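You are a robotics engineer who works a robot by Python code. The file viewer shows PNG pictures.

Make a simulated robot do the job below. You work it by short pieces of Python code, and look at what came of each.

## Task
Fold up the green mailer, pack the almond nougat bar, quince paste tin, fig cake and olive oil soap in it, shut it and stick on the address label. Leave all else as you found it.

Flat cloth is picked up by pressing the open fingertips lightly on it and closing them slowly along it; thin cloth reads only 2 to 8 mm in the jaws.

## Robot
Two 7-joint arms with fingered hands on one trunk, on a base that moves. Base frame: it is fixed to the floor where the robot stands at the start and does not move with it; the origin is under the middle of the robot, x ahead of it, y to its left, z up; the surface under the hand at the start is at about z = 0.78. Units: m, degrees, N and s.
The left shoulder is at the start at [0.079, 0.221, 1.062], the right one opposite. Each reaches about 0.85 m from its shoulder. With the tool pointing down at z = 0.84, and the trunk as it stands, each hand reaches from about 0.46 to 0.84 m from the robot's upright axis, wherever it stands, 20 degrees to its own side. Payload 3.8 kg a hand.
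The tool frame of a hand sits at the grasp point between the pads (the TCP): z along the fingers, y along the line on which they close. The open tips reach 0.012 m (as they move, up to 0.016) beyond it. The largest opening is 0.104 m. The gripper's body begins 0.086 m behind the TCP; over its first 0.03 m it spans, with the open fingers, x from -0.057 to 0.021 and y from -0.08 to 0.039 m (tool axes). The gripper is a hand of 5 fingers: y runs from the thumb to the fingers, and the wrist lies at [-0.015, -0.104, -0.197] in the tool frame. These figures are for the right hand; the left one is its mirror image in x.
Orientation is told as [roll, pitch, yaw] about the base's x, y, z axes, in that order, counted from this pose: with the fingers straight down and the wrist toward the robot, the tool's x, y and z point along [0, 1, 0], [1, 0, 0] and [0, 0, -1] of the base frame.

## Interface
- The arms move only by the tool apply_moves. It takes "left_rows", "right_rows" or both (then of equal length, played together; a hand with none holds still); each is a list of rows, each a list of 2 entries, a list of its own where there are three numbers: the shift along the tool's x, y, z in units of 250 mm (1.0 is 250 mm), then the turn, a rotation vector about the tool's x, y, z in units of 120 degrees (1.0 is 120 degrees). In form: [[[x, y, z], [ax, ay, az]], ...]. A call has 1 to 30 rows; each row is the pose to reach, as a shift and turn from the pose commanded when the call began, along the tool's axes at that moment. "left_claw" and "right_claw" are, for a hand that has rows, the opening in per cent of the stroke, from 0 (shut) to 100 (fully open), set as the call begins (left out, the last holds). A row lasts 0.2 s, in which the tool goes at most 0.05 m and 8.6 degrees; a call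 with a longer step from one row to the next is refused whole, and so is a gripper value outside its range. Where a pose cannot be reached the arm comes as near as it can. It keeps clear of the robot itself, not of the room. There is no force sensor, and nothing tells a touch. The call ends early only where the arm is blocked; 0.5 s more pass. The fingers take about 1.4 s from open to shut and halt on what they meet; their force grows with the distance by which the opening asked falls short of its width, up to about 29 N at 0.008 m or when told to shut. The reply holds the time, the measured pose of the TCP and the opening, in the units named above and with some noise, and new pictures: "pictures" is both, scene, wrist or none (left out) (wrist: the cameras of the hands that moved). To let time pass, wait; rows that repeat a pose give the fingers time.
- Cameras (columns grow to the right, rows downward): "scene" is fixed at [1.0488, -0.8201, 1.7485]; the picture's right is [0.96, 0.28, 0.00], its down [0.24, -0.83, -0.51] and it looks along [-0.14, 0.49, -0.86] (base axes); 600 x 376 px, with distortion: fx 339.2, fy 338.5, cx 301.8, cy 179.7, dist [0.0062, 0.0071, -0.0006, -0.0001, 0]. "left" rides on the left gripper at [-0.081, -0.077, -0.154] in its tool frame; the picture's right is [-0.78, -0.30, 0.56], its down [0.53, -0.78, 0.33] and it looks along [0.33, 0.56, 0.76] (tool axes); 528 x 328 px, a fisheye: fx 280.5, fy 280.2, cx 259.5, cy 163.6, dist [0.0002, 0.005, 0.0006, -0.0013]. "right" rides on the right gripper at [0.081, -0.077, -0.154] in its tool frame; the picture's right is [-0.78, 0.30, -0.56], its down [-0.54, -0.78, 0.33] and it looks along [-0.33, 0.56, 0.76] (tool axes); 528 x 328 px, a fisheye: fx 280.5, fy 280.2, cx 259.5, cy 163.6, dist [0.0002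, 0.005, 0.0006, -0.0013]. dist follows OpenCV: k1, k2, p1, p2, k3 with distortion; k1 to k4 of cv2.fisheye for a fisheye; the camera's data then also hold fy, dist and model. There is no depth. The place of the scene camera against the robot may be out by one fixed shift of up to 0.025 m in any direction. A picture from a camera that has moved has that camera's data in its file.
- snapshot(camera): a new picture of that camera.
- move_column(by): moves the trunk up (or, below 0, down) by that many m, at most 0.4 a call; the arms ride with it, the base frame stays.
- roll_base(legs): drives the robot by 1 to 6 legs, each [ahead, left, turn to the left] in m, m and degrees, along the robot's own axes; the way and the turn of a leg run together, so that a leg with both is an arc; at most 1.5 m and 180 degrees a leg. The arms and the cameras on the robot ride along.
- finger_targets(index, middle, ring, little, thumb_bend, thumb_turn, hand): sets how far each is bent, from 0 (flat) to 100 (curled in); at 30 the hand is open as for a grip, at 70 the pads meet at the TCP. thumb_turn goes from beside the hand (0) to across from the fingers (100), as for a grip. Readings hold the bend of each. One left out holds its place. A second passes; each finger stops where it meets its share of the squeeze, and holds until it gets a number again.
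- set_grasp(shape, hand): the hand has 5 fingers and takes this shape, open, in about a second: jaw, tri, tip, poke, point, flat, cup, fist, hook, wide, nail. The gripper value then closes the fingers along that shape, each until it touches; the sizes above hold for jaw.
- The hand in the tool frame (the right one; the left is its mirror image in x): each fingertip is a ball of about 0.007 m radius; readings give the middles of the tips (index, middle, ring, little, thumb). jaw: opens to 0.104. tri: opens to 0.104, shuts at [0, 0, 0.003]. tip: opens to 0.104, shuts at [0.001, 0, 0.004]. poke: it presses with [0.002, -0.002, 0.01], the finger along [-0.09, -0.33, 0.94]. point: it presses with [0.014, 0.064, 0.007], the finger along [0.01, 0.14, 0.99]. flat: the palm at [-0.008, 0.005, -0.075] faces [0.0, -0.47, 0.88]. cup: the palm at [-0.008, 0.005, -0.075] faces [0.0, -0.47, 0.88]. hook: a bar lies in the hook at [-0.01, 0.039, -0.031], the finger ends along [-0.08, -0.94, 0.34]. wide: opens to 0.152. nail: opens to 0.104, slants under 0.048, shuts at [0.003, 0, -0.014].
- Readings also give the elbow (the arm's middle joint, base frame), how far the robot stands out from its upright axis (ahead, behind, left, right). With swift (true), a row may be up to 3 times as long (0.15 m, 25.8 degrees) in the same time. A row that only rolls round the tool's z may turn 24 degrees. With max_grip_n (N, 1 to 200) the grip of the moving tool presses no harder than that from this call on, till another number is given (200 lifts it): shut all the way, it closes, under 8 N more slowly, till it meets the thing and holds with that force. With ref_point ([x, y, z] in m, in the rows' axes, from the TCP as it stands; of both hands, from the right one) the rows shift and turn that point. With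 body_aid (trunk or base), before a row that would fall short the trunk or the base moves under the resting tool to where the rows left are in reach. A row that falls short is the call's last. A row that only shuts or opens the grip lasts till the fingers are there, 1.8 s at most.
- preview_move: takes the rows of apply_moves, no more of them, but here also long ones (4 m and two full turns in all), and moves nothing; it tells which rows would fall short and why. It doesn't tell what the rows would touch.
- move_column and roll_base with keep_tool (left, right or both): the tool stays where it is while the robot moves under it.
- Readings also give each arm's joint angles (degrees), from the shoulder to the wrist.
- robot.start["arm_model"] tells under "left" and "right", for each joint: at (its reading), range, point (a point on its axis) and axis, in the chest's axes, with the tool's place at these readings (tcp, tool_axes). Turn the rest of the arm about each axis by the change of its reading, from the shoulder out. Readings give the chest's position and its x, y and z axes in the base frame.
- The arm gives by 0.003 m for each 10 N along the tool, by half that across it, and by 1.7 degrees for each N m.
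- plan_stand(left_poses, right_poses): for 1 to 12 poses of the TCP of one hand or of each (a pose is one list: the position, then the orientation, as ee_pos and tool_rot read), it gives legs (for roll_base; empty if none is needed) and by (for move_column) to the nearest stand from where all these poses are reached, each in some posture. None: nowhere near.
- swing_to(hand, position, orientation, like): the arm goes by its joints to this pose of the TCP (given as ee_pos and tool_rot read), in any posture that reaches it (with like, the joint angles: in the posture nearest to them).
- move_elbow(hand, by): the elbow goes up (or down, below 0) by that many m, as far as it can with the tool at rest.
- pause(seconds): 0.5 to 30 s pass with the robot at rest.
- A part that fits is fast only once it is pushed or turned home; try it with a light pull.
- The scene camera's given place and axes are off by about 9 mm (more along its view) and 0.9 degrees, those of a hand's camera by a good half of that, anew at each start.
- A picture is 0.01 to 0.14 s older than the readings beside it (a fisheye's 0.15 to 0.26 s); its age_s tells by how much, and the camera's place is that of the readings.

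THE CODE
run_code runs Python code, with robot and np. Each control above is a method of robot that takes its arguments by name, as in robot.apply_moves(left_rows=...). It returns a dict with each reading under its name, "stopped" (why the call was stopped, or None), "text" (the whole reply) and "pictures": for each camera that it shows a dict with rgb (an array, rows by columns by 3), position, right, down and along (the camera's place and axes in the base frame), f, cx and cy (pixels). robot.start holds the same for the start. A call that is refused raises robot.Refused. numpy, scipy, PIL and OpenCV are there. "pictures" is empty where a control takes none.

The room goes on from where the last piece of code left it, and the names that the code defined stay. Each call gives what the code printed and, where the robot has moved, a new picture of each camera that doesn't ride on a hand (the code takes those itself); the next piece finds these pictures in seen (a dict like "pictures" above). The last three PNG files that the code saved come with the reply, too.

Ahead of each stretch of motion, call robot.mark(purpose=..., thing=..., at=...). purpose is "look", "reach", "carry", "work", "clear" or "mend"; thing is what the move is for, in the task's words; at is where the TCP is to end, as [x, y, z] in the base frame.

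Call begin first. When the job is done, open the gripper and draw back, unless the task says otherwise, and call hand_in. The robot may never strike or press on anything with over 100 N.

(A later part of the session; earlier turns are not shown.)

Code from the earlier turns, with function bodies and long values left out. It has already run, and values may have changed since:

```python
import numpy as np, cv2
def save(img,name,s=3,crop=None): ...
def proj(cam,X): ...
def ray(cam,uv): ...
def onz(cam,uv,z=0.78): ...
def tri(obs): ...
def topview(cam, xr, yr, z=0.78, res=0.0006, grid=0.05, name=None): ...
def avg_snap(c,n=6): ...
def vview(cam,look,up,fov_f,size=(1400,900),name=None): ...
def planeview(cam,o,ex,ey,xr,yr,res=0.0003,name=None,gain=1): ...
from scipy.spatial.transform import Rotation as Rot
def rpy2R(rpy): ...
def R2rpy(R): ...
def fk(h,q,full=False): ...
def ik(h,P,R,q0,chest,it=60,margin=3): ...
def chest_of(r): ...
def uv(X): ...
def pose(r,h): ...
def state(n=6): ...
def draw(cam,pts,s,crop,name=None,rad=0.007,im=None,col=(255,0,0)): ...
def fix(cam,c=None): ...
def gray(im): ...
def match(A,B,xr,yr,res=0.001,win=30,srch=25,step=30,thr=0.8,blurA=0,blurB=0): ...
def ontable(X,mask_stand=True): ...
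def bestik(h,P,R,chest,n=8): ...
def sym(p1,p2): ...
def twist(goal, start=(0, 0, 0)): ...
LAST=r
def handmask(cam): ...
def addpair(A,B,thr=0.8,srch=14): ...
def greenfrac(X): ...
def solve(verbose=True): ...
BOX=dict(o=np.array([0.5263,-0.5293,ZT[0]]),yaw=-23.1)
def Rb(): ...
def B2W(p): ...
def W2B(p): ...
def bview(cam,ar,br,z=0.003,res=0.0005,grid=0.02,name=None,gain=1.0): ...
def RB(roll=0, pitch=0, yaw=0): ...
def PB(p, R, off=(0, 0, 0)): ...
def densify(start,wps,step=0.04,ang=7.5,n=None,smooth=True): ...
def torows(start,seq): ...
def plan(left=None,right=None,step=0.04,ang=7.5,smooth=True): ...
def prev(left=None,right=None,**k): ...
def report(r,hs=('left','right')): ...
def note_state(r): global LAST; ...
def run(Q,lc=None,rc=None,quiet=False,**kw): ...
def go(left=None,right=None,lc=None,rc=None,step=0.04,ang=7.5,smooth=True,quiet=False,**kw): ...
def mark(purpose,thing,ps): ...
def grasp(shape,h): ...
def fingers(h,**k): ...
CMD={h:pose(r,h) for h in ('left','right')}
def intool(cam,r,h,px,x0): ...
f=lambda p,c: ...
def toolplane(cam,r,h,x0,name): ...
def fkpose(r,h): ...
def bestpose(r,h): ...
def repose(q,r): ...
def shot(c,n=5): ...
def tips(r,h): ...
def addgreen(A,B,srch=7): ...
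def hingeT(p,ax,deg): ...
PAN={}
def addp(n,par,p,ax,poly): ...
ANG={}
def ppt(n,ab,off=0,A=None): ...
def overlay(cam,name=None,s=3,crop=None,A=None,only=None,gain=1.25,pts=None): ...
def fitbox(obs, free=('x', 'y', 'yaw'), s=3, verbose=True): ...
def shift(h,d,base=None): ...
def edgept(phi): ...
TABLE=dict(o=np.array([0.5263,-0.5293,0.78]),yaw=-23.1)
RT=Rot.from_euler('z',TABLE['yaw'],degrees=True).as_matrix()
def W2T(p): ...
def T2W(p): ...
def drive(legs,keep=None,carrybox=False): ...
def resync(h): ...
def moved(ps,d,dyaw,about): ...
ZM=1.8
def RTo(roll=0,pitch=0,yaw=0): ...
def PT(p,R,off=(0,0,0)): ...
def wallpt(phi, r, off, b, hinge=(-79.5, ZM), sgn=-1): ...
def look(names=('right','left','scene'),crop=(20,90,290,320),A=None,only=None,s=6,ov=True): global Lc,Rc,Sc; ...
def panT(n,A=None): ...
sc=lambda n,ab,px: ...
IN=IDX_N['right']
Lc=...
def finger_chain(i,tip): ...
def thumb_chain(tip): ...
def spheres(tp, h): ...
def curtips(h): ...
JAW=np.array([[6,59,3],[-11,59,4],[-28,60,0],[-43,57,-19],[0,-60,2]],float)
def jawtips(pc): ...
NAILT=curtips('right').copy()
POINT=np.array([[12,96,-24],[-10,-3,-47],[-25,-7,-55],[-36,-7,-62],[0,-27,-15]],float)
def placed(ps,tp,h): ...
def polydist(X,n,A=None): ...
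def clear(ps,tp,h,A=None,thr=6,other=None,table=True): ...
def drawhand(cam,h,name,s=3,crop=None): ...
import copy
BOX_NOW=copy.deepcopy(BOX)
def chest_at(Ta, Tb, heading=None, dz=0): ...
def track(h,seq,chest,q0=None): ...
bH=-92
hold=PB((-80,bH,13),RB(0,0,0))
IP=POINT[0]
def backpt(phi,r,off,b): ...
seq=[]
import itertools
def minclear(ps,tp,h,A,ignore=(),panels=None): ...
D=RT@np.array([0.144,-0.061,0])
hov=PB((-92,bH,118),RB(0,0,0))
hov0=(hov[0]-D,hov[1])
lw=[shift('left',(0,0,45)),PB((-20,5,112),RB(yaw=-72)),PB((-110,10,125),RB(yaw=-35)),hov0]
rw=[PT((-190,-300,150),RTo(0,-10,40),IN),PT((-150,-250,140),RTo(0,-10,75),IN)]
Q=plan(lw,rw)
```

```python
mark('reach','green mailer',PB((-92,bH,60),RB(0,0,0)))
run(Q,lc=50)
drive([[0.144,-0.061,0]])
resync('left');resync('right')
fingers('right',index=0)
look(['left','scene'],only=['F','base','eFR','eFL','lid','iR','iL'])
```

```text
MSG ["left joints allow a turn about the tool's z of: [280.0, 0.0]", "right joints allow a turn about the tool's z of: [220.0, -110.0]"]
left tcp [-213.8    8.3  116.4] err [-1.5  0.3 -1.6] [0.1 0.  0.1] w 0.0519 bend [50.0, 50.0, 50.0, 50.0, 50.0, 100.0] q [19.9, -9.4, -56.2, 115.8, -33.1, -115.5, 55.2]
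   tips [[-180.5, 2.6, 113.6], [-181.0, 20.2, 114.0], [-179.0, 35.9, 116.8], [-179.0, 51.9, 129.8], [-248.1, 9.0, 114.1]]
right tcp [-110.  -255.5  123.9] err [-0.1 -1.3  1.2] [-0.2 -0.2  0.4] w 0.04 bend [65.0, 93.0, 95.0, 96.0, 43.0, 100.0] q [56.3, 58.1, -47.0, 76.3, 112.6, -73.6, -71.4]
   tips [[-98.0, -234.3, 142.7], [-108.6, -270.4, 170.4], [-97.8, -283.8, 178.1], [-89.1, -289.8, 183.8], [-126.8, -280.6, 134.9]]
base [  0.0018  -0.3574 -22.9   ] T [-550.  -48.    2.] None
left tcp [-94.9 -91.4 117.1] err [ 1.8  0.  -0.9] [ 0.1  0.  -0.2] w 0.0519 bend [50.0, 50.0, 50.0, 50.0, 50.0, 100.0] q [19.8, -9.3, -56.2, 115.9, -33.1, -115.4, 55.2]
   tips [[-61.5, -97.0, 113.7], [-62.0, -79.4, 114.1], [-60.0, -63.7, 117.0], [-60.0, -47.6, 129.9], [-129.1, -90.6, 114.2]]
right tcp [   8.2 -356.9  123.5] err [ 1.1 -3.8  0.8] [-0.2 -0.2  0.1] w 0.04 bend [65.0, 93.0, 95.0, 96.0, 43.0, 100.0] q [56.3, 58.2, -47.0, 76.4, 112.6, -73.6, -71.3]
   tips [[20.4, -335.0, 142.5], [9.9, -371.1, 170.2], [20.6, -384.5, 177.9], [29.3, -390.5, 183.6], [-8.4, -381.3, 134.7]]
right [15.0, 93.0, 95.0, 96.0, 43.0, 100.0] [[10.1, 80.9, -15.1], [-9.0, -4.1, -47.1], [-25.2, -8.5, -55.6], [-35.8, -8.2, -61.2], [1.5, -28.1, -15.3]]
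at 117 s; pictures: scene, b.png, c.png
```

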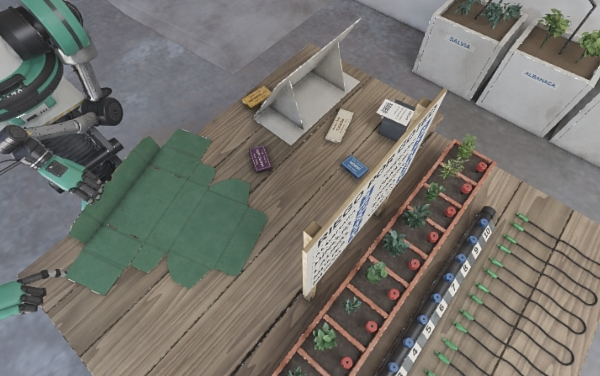

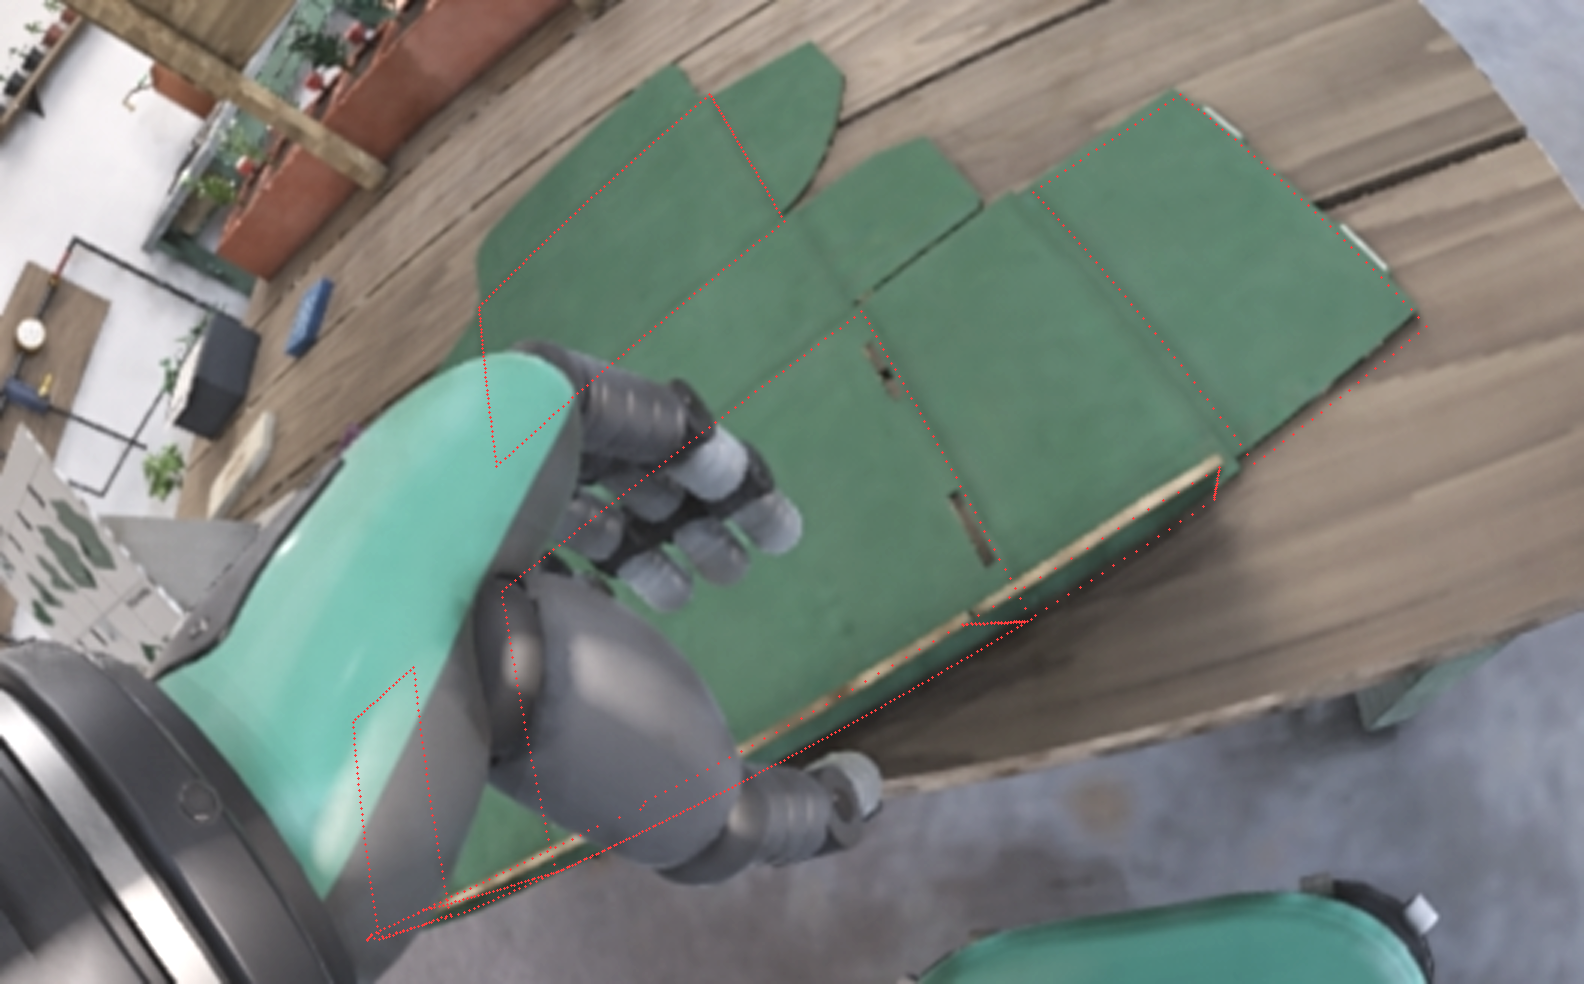

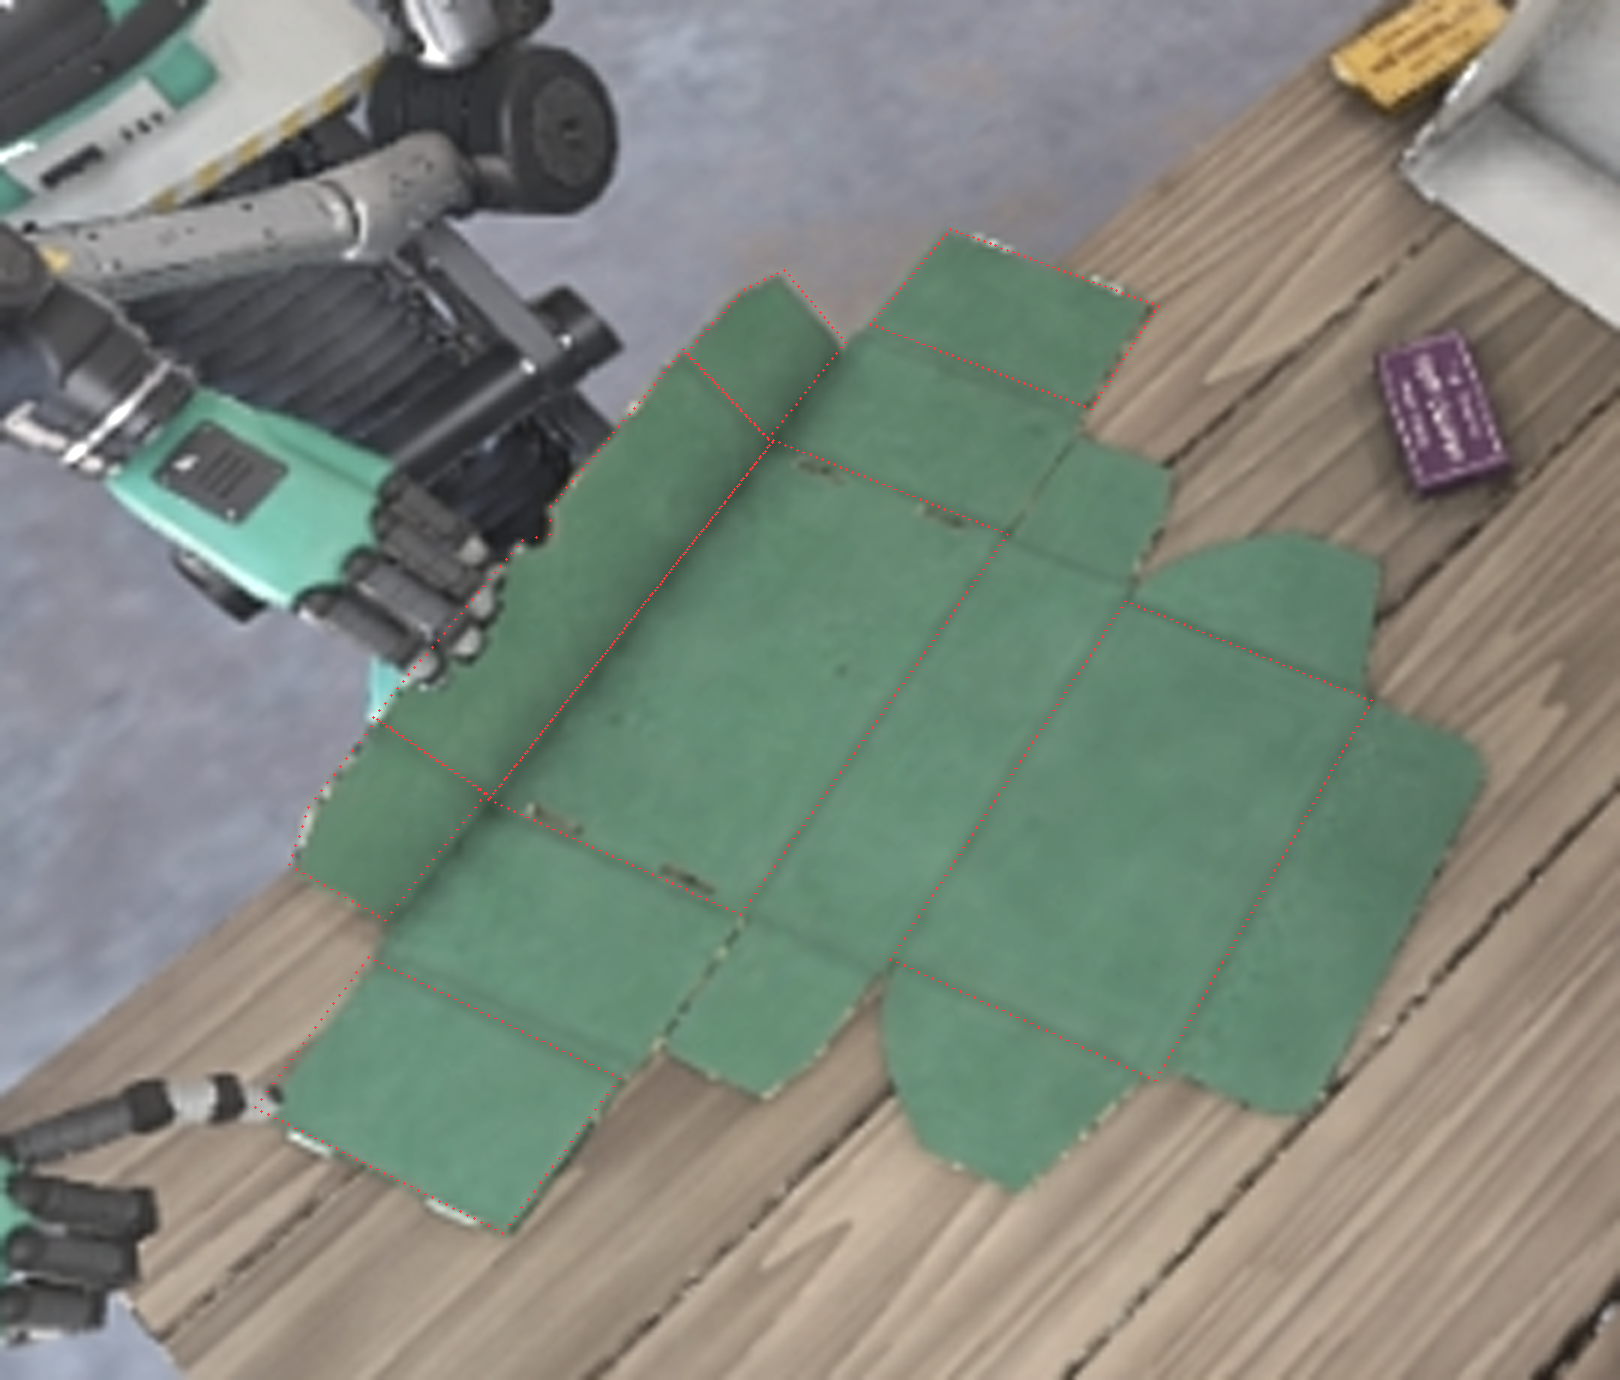

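```python
import inspect
print(BOX, ANG)
print(PAN)
look(['right','left','scene'])
```

```text
{'o': array([ 0.41336761, -0.48000236,  0.7785    ]), 'yaw': np.float64(-6.3235950551498)} {'F': np.float64(76.0872844467231), 'rx': 0, 'ry': 0, 'tz': 0, 'B': 0, 'lid': 0, 'oR': 0, 'oL': 0}
{'base': (None, (0, 0), (1, 0, 0), array([[ -79.5, -122.5,    1.8],
       [ -79.5,  122.5,    1.8],
       [  79.5,  122.5,    1.8],
       [  79.5, -122.5,    1.8]])), 'F': ('base', (-79.5, 0), (0, 1, 0), array([[ -79.5, -121. ,    1.8],
       [-163. , -121. ,    1.8],
       [-163. ,  -11. ,    1.8],
       [-153. ,    0. ,    1.8],
       [-163. ,   11. ,    1.8],
       [-163. ,  121. ,    1.8],
       [ -79.5,  121. ,    1.8]])), 'B': ('base', (79.5, 0), (0, -1, 0), array([[  79.5, -121. ,    1.8],
       [ 163. , -121. ,    1.8],
       [ 163. ,  121. ,    1.8],
       [  79.5,  121. ,    1.8]])), 'lid': ('B', (163, 0), (0, -1, 0), array([[ 163. , -112. ,    1.8],
       [ 317. , -112. ,    1.8],
       [ 317. ,  112. ,    1.8],
       [ 163. ,  112. ,    1.8]])), 'tuck': ('lid', (317, 0), (0, -1, 0), array([[ 317. , -108. ,    1.8],
       [ 380. , -108. ,    1.8],
       [ 394. ,  -95. ,    1.8],
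       [ 394. ,   95. ,    1.8],
       [ 380. ,  108. ,    1.8],
       [ 317. ,  108. ,    1.8]])), 'eFL': ('F', (0, 120.5), (1, 0, 0), array([[ -83. ,  120.5,    1.8],
       [ -83. ,  196. ,    1.8],
       [-146. ,  196. ,    1.8],
       [-158. ,  170. ,    1.8],
       [-160.5,  120.5,    1.8]])), 'eBL': ('B', (0, 120.5), (1, 0, 0), array([[ 83. , 120.5,   1.8],
       [ 83. , 196. ,   1.8],
       [145. , 196. ,   1.8],
       [157. , 170. ,   1.8],
       [160. , 120.5,   1.8]])), 'dL': ('lid', (0, 112), (1, 0, 0), array([[165. , 112. ,   1.8],
       [168. , 126. ,   1.8],
       [178. , 145. ,   1.8],
       [195. , 163. ,   1.8],
       [230. , 187. ,   1.8],
       [286. , 187. ,   1.8],
       [310. , 112. ,   1.8]])), 'oL': ('base', (0, 122.5), (1, 0, 0), array([[-81. , 122.5,   1.8],
       [-81. , 207. ,   1.8],
       [ 81. , 207. ,   1.8],
       [ 81. , 122.5,   1.8]])), 'sL': ('oL', (0, 207), (1, 0, 0), array([[-77. , 207. ,   1.8],
       [-77. , 214.5,   1.8],
       [ 77. , 214.5,   1.8],
       [ 77. , 207. ,   1.8]])), 'iL': ('sL', (0, 214.5), (1, 0, 0), array([[-77. , 214.5,   1.8],
       [-74. , 295. ,   1.8],
       [ 74. , 295. ,   1.8],
       [ 77. , 214.5,   1.8]])), 'slot0L': ('base', (0, 0), (1, 0, 0), array([[ 26. , 115.5,   1.8],
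       [ 58. , 115.5,   1.8],
       [ 58. , 119.5,   1.8],
       [ 26. , 119.5,   1.8]])), 'slot1L': ('base', (0, 0), (1, 0, 0), array([[-58. , 115.5,   1.8],
       [-26. , 115.5,   1.8],
       [-26. , 119.5,   1.8],
       [-58. , 119.5,   1.8]])), 'eFR': ('F', (0, -120.5), (-1, 0, 0), array([[ -83. , -120.5,    1.8],
       [ -83. , -196. ,    1.8],
       [-146. , -196. ,    1.8],
       [-158. , -170. ,    1.8],
       [-160.5, -120.5,    1.8]])), 'eBR': ('B', (0, -120.5), (-1, 0, 0), array([[  83. , -120.5,    1.8],
       [  83. , -196. ,    1.8],
       [ 145. , -196. ,    1.8],
       [ 157. , -170. ,    1.8],
       [ 160. , -120.5,    1.8]])), 'dR': ('lid', (0, -112), (-1, 0, 0), array([[ 165. , -112. ,    1.8],
       [ 168. , -126. ,    1.8],
       [ 178. , -145. ,    1.8],
       [ 195. , -163. ,    1.8],
       [ 230. , -187. ,    1.8],
       [ 286. , -187. ,    1.8],
       [ 310. , -112. ,    1.8]])), 'oR': ('base', (0, -122.5), (-1, 0, 0), array([[ -81. , -122.5,    1.8],
       [ -81. , -207. ,    1.8],
       [  81. , -207. ,    1.8],
       [  81. , -122.5,    1.8]])), 'sR': ('oR', (0, -207), (-1, 0, 0), array([[ -77. , -207. ,    1.8],
       [ -77. , -214.5,    1.8],
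       [  77. , -214.5,    1.8],
       [  77. , -207. ,    1.8]])), 'iR': ('sR', (0, -214.5), (-1, 0, 0), array([[ -77. , -214.5,    1.8],
       [ -74. , -295. ,    1.8],
       [  74. , -295. ,    1.8],
       [  77. , -214.5,    1.8]])), 'slot0R': ('base', (0, 0), (1, 0, 0), array([[  26. , -115.5,    1.8],
       [  58. , -115.5,    1.8],
       [  58. , -119.5,    1.8],
       [  26. , -119.5,    1.8]])), 'slot1R': ('base', (0, 0), (1, 0, 0), array([[ -58. , -115.5,    1.8],
       [ -26. , -115.5,    1.8],
       [ -26. , -119.5,    1.8],
       [ -58. , -119.5,    1.8]]))}
at 117 s; pictures: a.png, b.png, c.png
```

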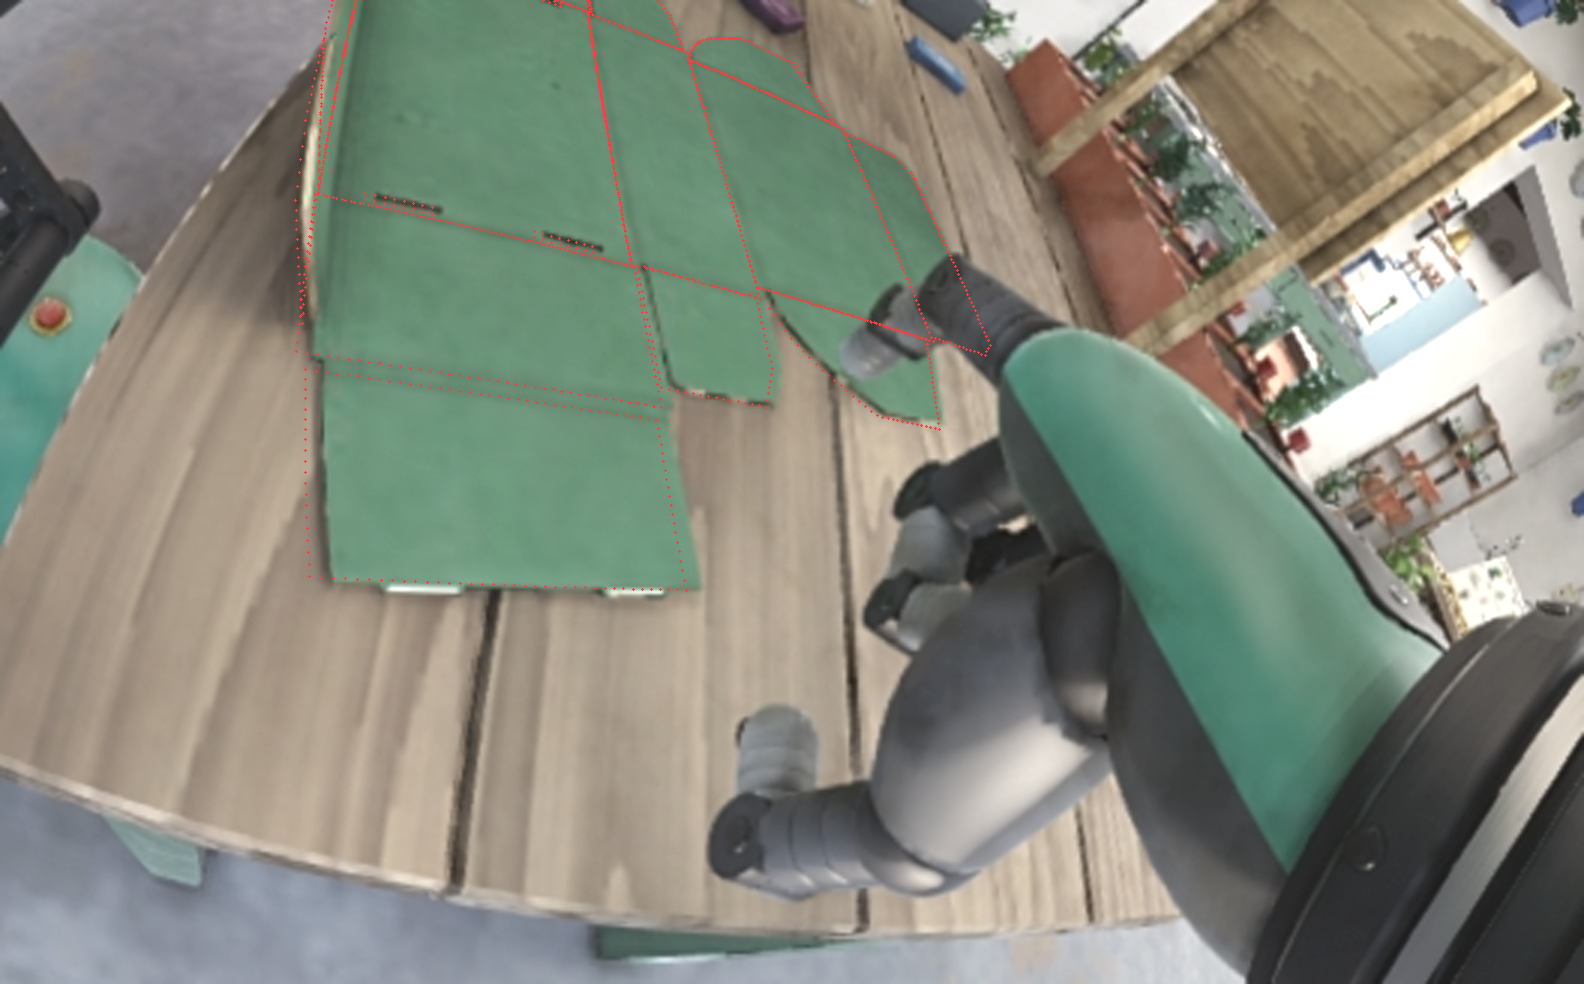

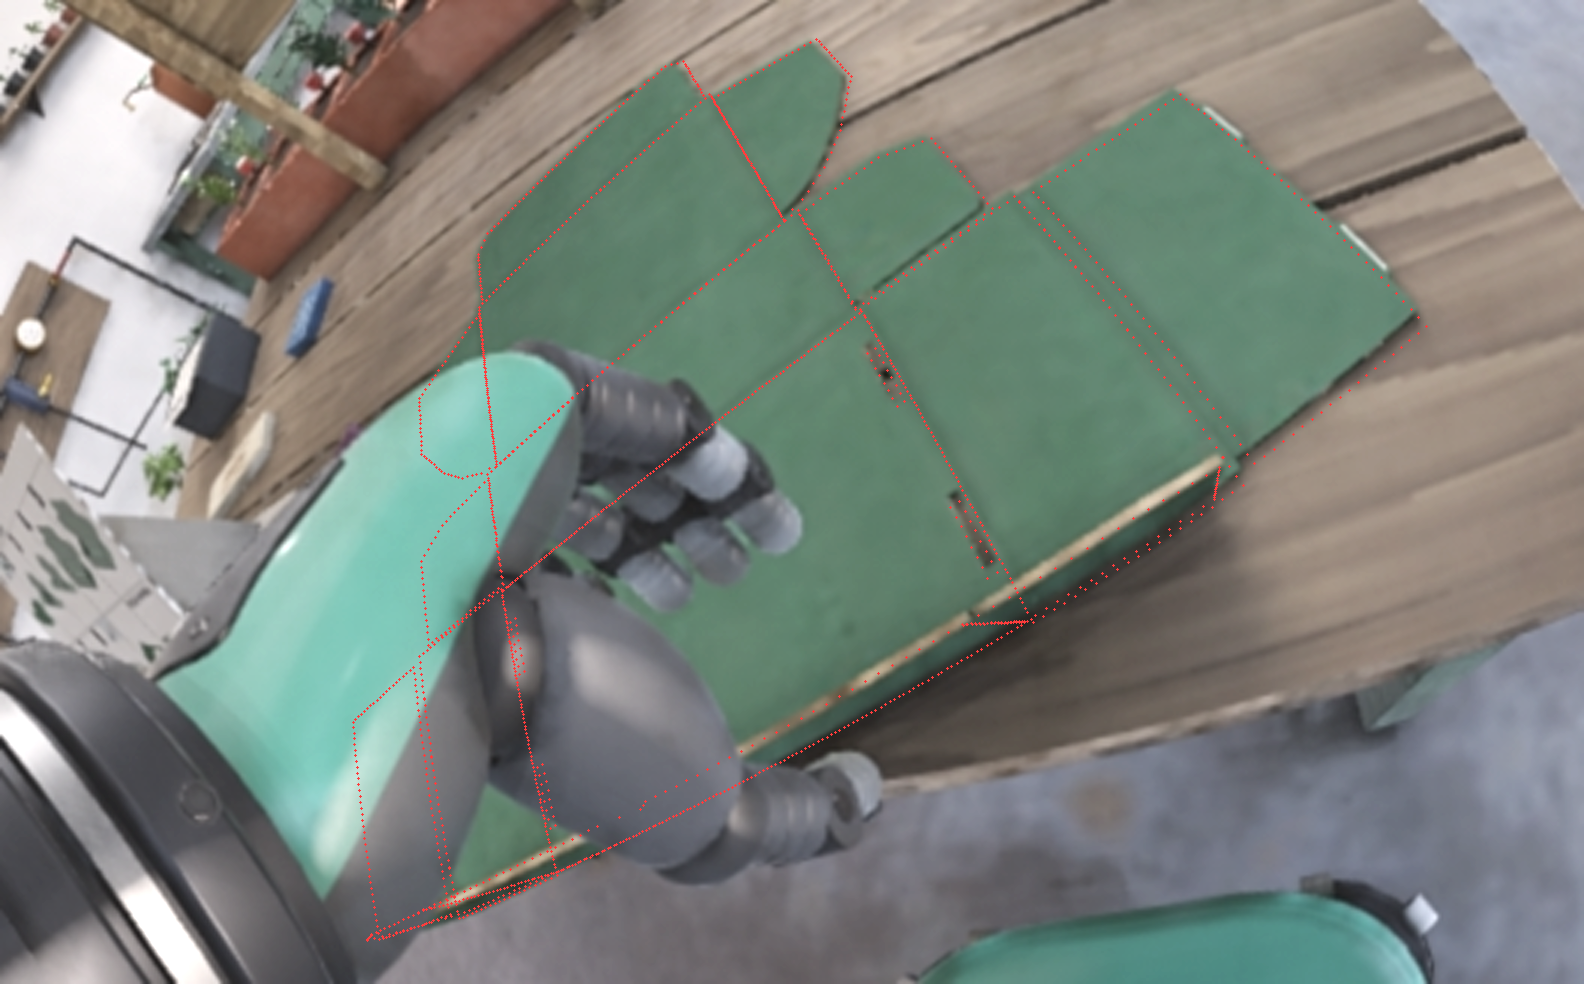

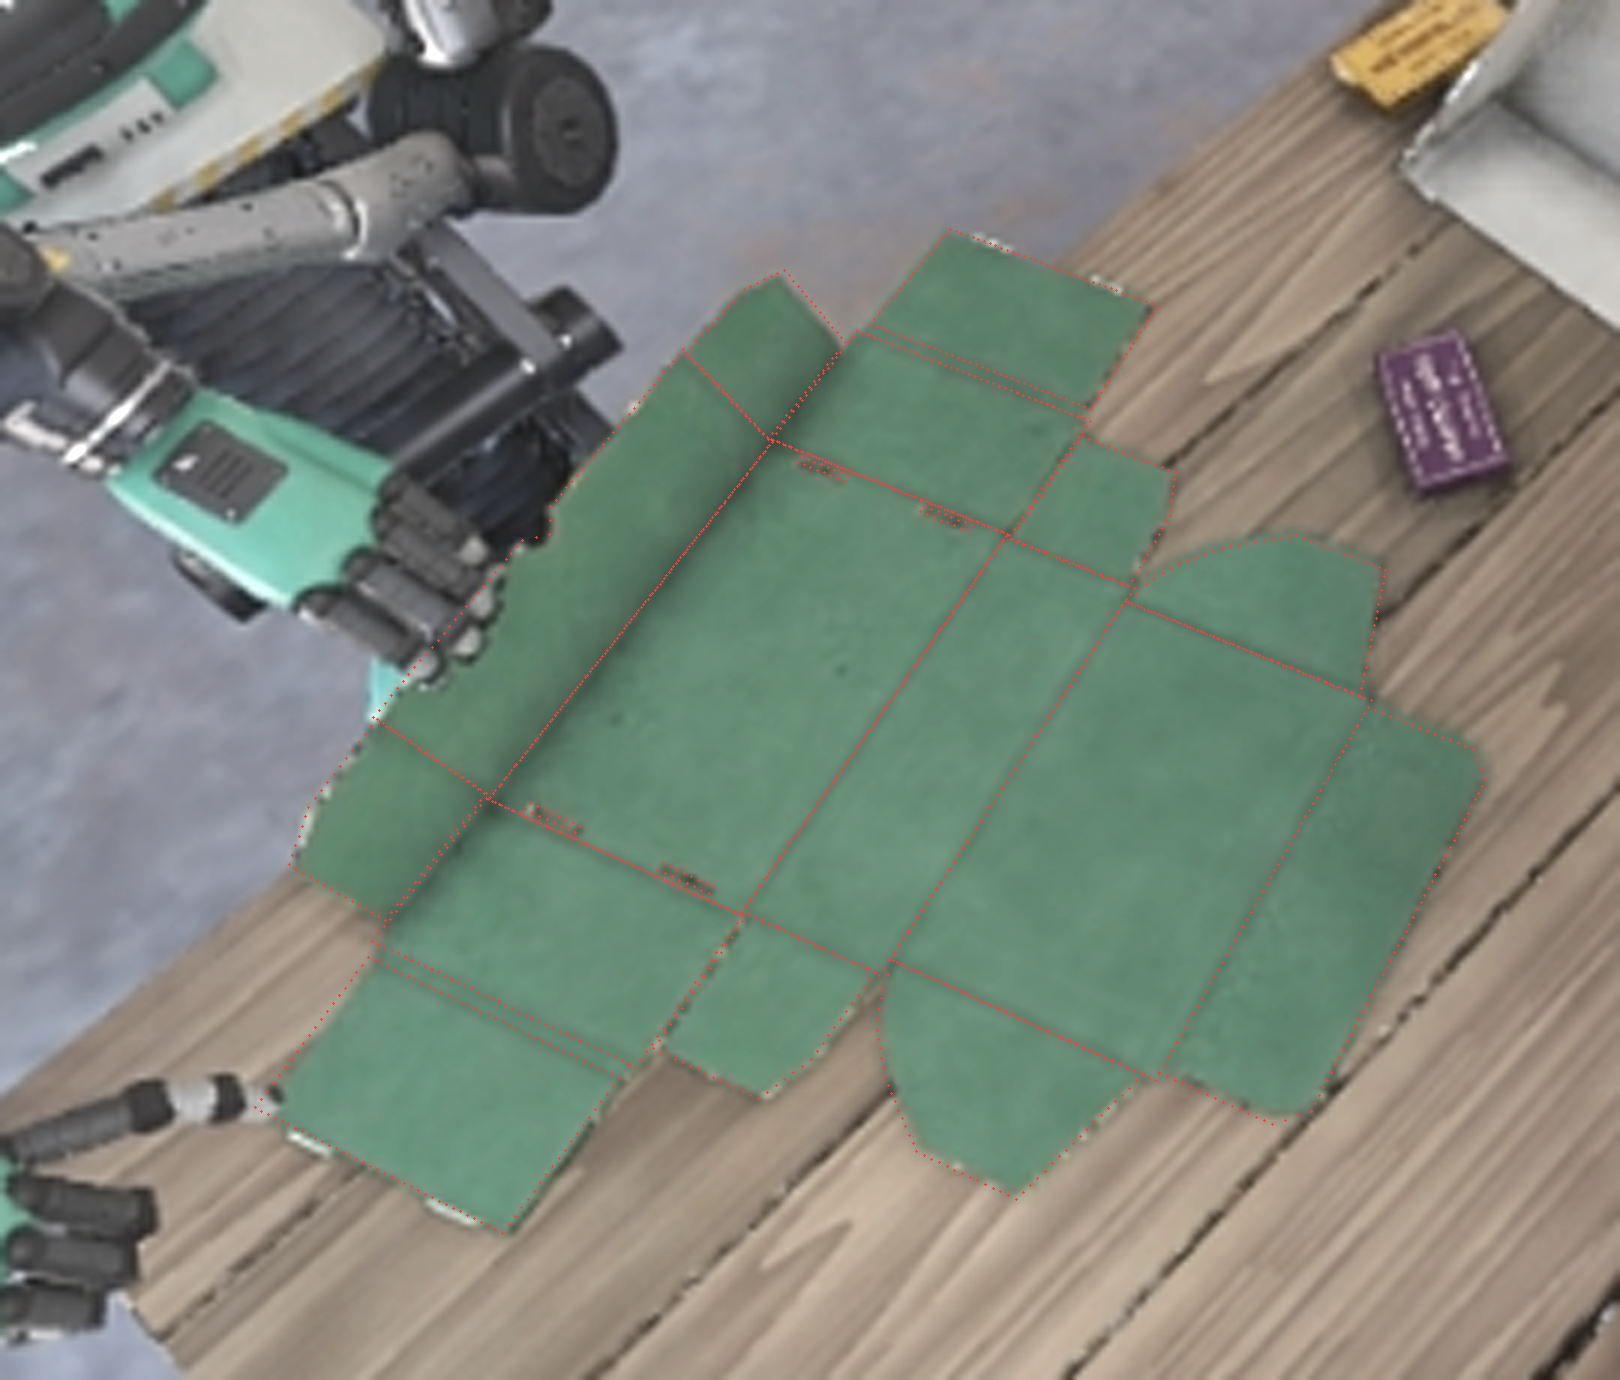

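```python
pin=PB(wallpt(ANG['F'],60,0,bH),RB(0,-12,0),(0,0,3))
print(W2B(pin[0])*1000, clear(pin,jawtips(50),'left'), clear(pin,jawtips(0),'left'))
newo=T2W((-100,20,0));dyaw=TABLE['yaw']-BOX['yaw']
pin2=moved(pin,newo-BOX['o'],dyaw,BOX['o'])
print(W2T(pin[0]),W2T(pin2[0]))
prev([pin,pin2])
# check the back-wall fold clearance again
hold=PB((-12,bH,11.5),RB(0,0,0),(-6,59,3))
for phi in (90,110,120,125,130):
    A=dict(ANG,B=phi)
    print(phi,clear(hold,JAW,'left',A,thr=10))
```

```text
[-94.55034303 -92.          62.97423146] {} {'r3-F': 1, 'i3-F': -1, 't3-F': 0, 't2-F': 4, 'm3-F': -1, 'l3-F': 3}
[-187.19041291 -114.33765894   62.97423146] [-194.55034303  -72.           62.97423146]
4 rows: every row is in reach
left fingertips at the last pose, as now bent (base frame): [[0.346, -0.537, 0.844], [0.352, -0.522, 0.844], [0.359, -0.507, 0.847], [0.364, -0.492, 0.86], [0.287, -0.506, 0.831]]
90 {'i3-base': 1, 'm3-base': 0, 'r3-base': 4, 't0-F': -7, 'i3-table': 4, 'm3-table': 3, 'r3-table': 7}
110 {'i3-base': 1, 'm3-base': 0, 'r3-base': 4, 't0-F': -7, 'i3-table': 4, 'm3-table': 3, 'r3-table': 7}
120 {'i3-base': 1, 'm3-base': 0, 'r3-base': 4, 't0-F': -7, 'i3-table': 4, 'm3-table': 3, 'r3-table': 7}
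125 {'i3-base': 1, 'm3-base': 0, 'r3-base': 4, 't0-F': -7, 'i3-table': 4, 'm3-table': 3, 'r3-table': 7}
130 {'i3-base': 1, 'm3-base': 0, 'r3-base': 4, 't0-F': -7, 'i3-table': 4, 'm3-table': 3, 'r3-table': 7}
at 117 s; pictures: scene
```

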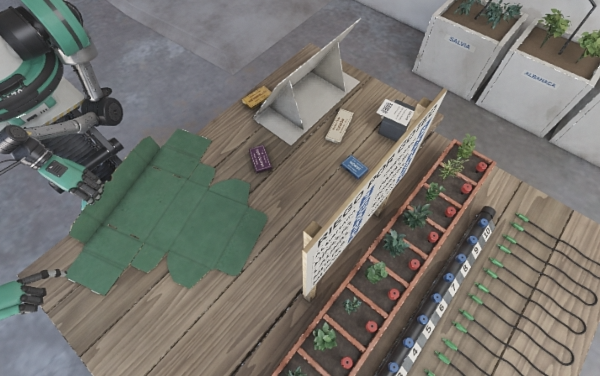

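```python
for Fv in (82,86,90,94):
    print(Fv,clear(hold,JAW,'left',dict(ANG,B=130,F=Fv),thr=10))
mark('reach','green mailer (front wall)',pin)
r=go([pin],lc=30,step=0.03)
r=go([pin],lc=0)
look(['right','left'])
```

```text
82 {'i3-base': 1, 'm3-base': 0, 'r3-base': 4, 't0-F': 0, 'i3-table': 4, 'm3-table': 3, 'r3-table': 7}
86 {'i3-base': 1, 'm3-base': 0, 'r3-base': 4, 'palm-F': 6, 't0-F': 6, 'i3-table': 4, 'm3-table': 3, 'r3-table': 7}
90 {'i3-base': 1, 'm3-base': 0, 'r3-base': 4, 'palm-F': 3, 'l1-F': 9, 'i3-table': 4, 'm3-table': 3, 'r3-table': 7}
94 {'i3-base': 1, 'm3-base': 0, 'r3-base': 4, 'i1-F': 8, 'palm-F': 0, 'r1-F': 9, 'l1-F': 5, 'i3-table': 4, 'm3-table': 3, 'r3-table': 7}
MSG ["left joints allow a turn about the tool's z of: [290.0, -20.0]"]
left tcp [-99.1 -92.   62.1] err [-4.6  0.  -0.9] [-0.1  0.  -0.1] w 0.0326 bend [60.0, 58.0, 57.0, 57.0, 58.0, 100.0] q [20.0, 0.5, -67.6, 112.1, -37.8, -107.0, 69.8]
   tips [[-77.9, -97.4, 62.9], [-75.8, -81.6, 62.0], [-75.5, -65.1, 66.1], [-76.3, -48.6, 79.0], [-117.3, -92.3, 55.8]]
MSG ["left joints allow a turn about the tool's z of: [290.0, -20.0]"]
left tcp [-98.8 -92.   62.1] err [-4.3 -0.  -0.9] [ 0.1  0.2 -0.1] w 0.0 bend [70.0, 71.0, 71.0, 71.0, 70.0, 100.0] q [20.0, 0.4, -67.6, 112.1, -37.8, -107.0, 69.7]
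   tips [[-93.9, -99.0, 59.0], [-93.7, -81.6, 59.1], [-95.5, -64.6, 61.6], [-99.6, -49.7, 73.9], [-105.0, -92.2, 57.8]]
at 120 s; pictures: scene, a.png, b.png
```

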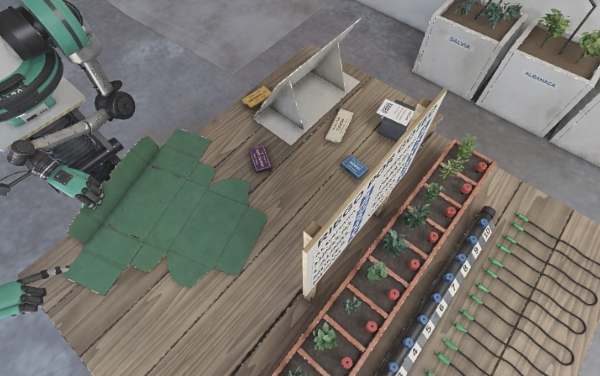

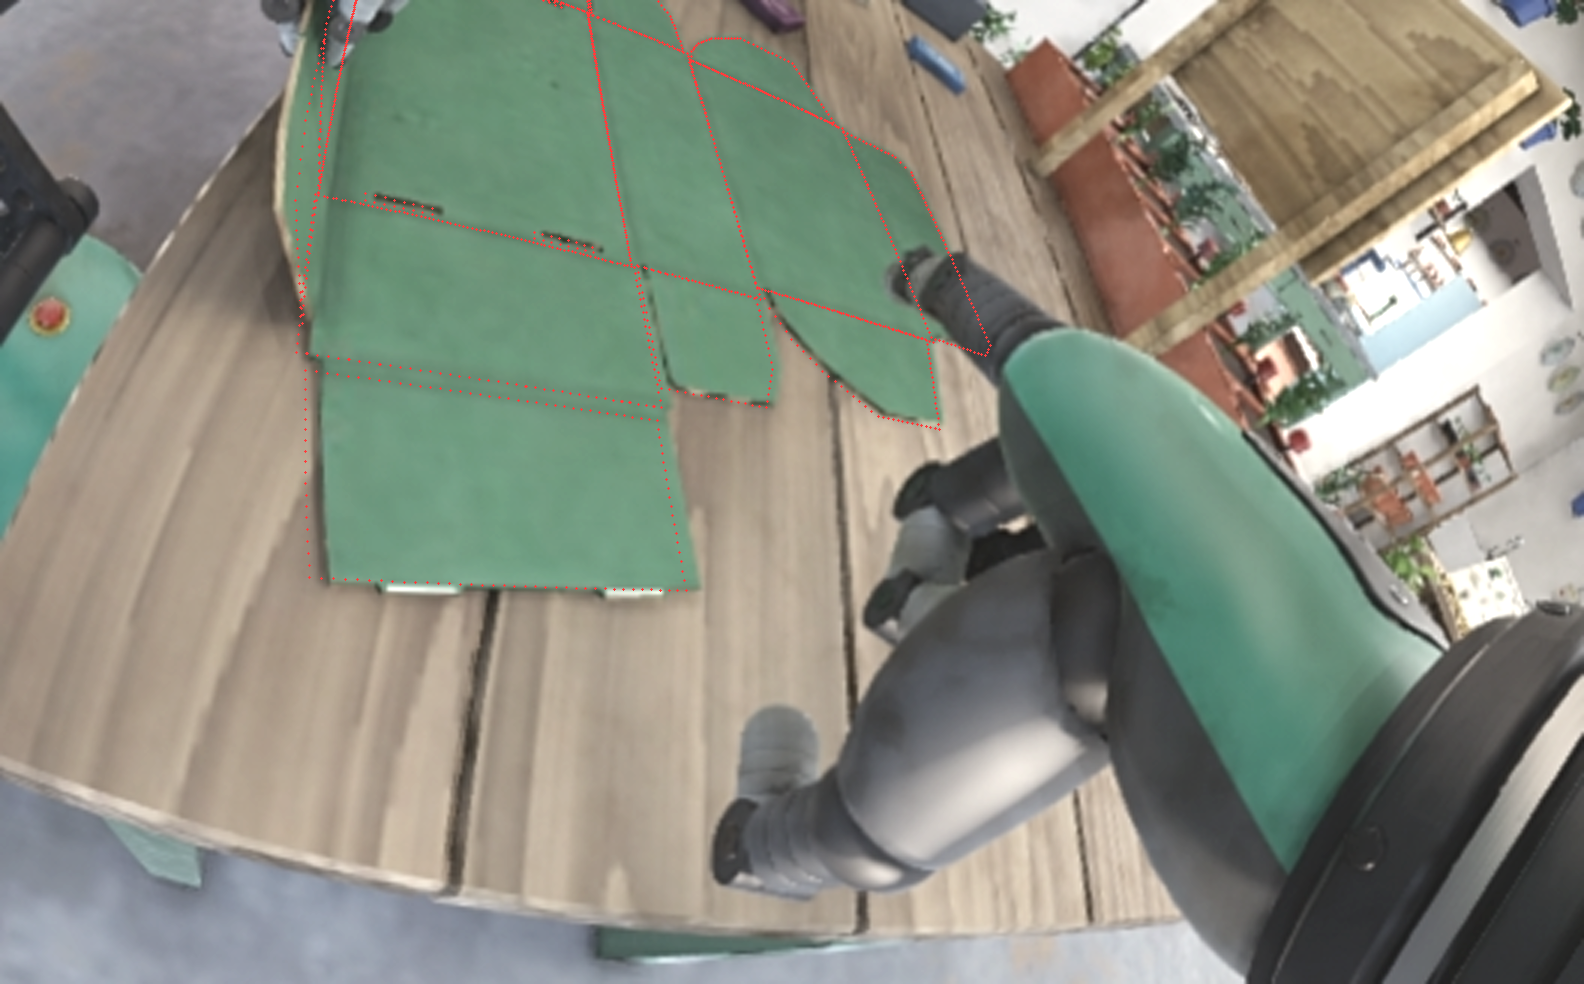

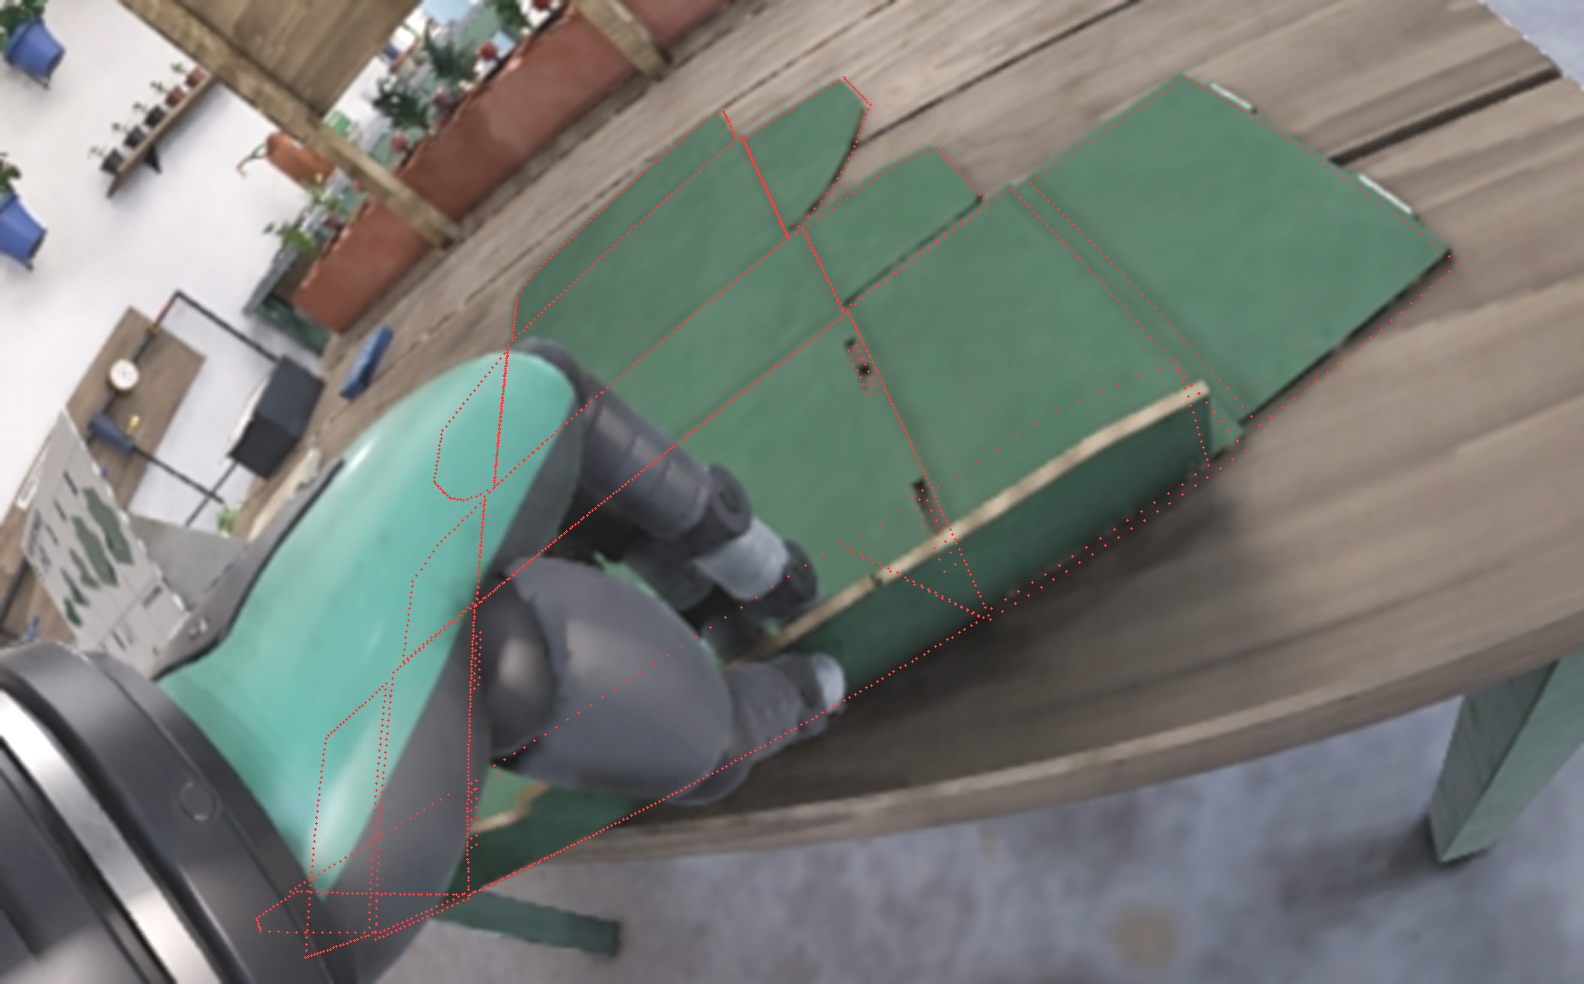

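```python
resync('left')
p0=shift('left',(3,0,1))
pin2=moved(p0,newo-BOX['o'],dyaw,BOX['o'])
mark('carry','green mailer',pin2)
r=go([pin2],step=0.02,ang=4)
BOX['o']=newo.copy();BOX['yaw']=TABLE['yaw'];ANG['F']=74
look()
```

```text
MSG ["left joints allow a turn about the tool's z of: [280.0, -50.0]"]
left tcp [-88.5 -47.1  64.3] err [2.1 2.  1.4] [-0.1 -0.5  0.1] w 0.0 bend [68.0, 71.0, 72.0, 72.0, 70.0, 100.0] q [19.1, 17.5, -65.0, 127.6, -26.2, -95.4, 60.7]
   tips [[-83.0, -55.8, 60.4], [-81.9, -40.0, 61.8], [-82.0, -21.3, 63.2], [-76.8, -7.1, 75.9], [-94.3, -48.0, 60.4]]
at 121 s; pictures: scene, a.png, b.png, c.png
```

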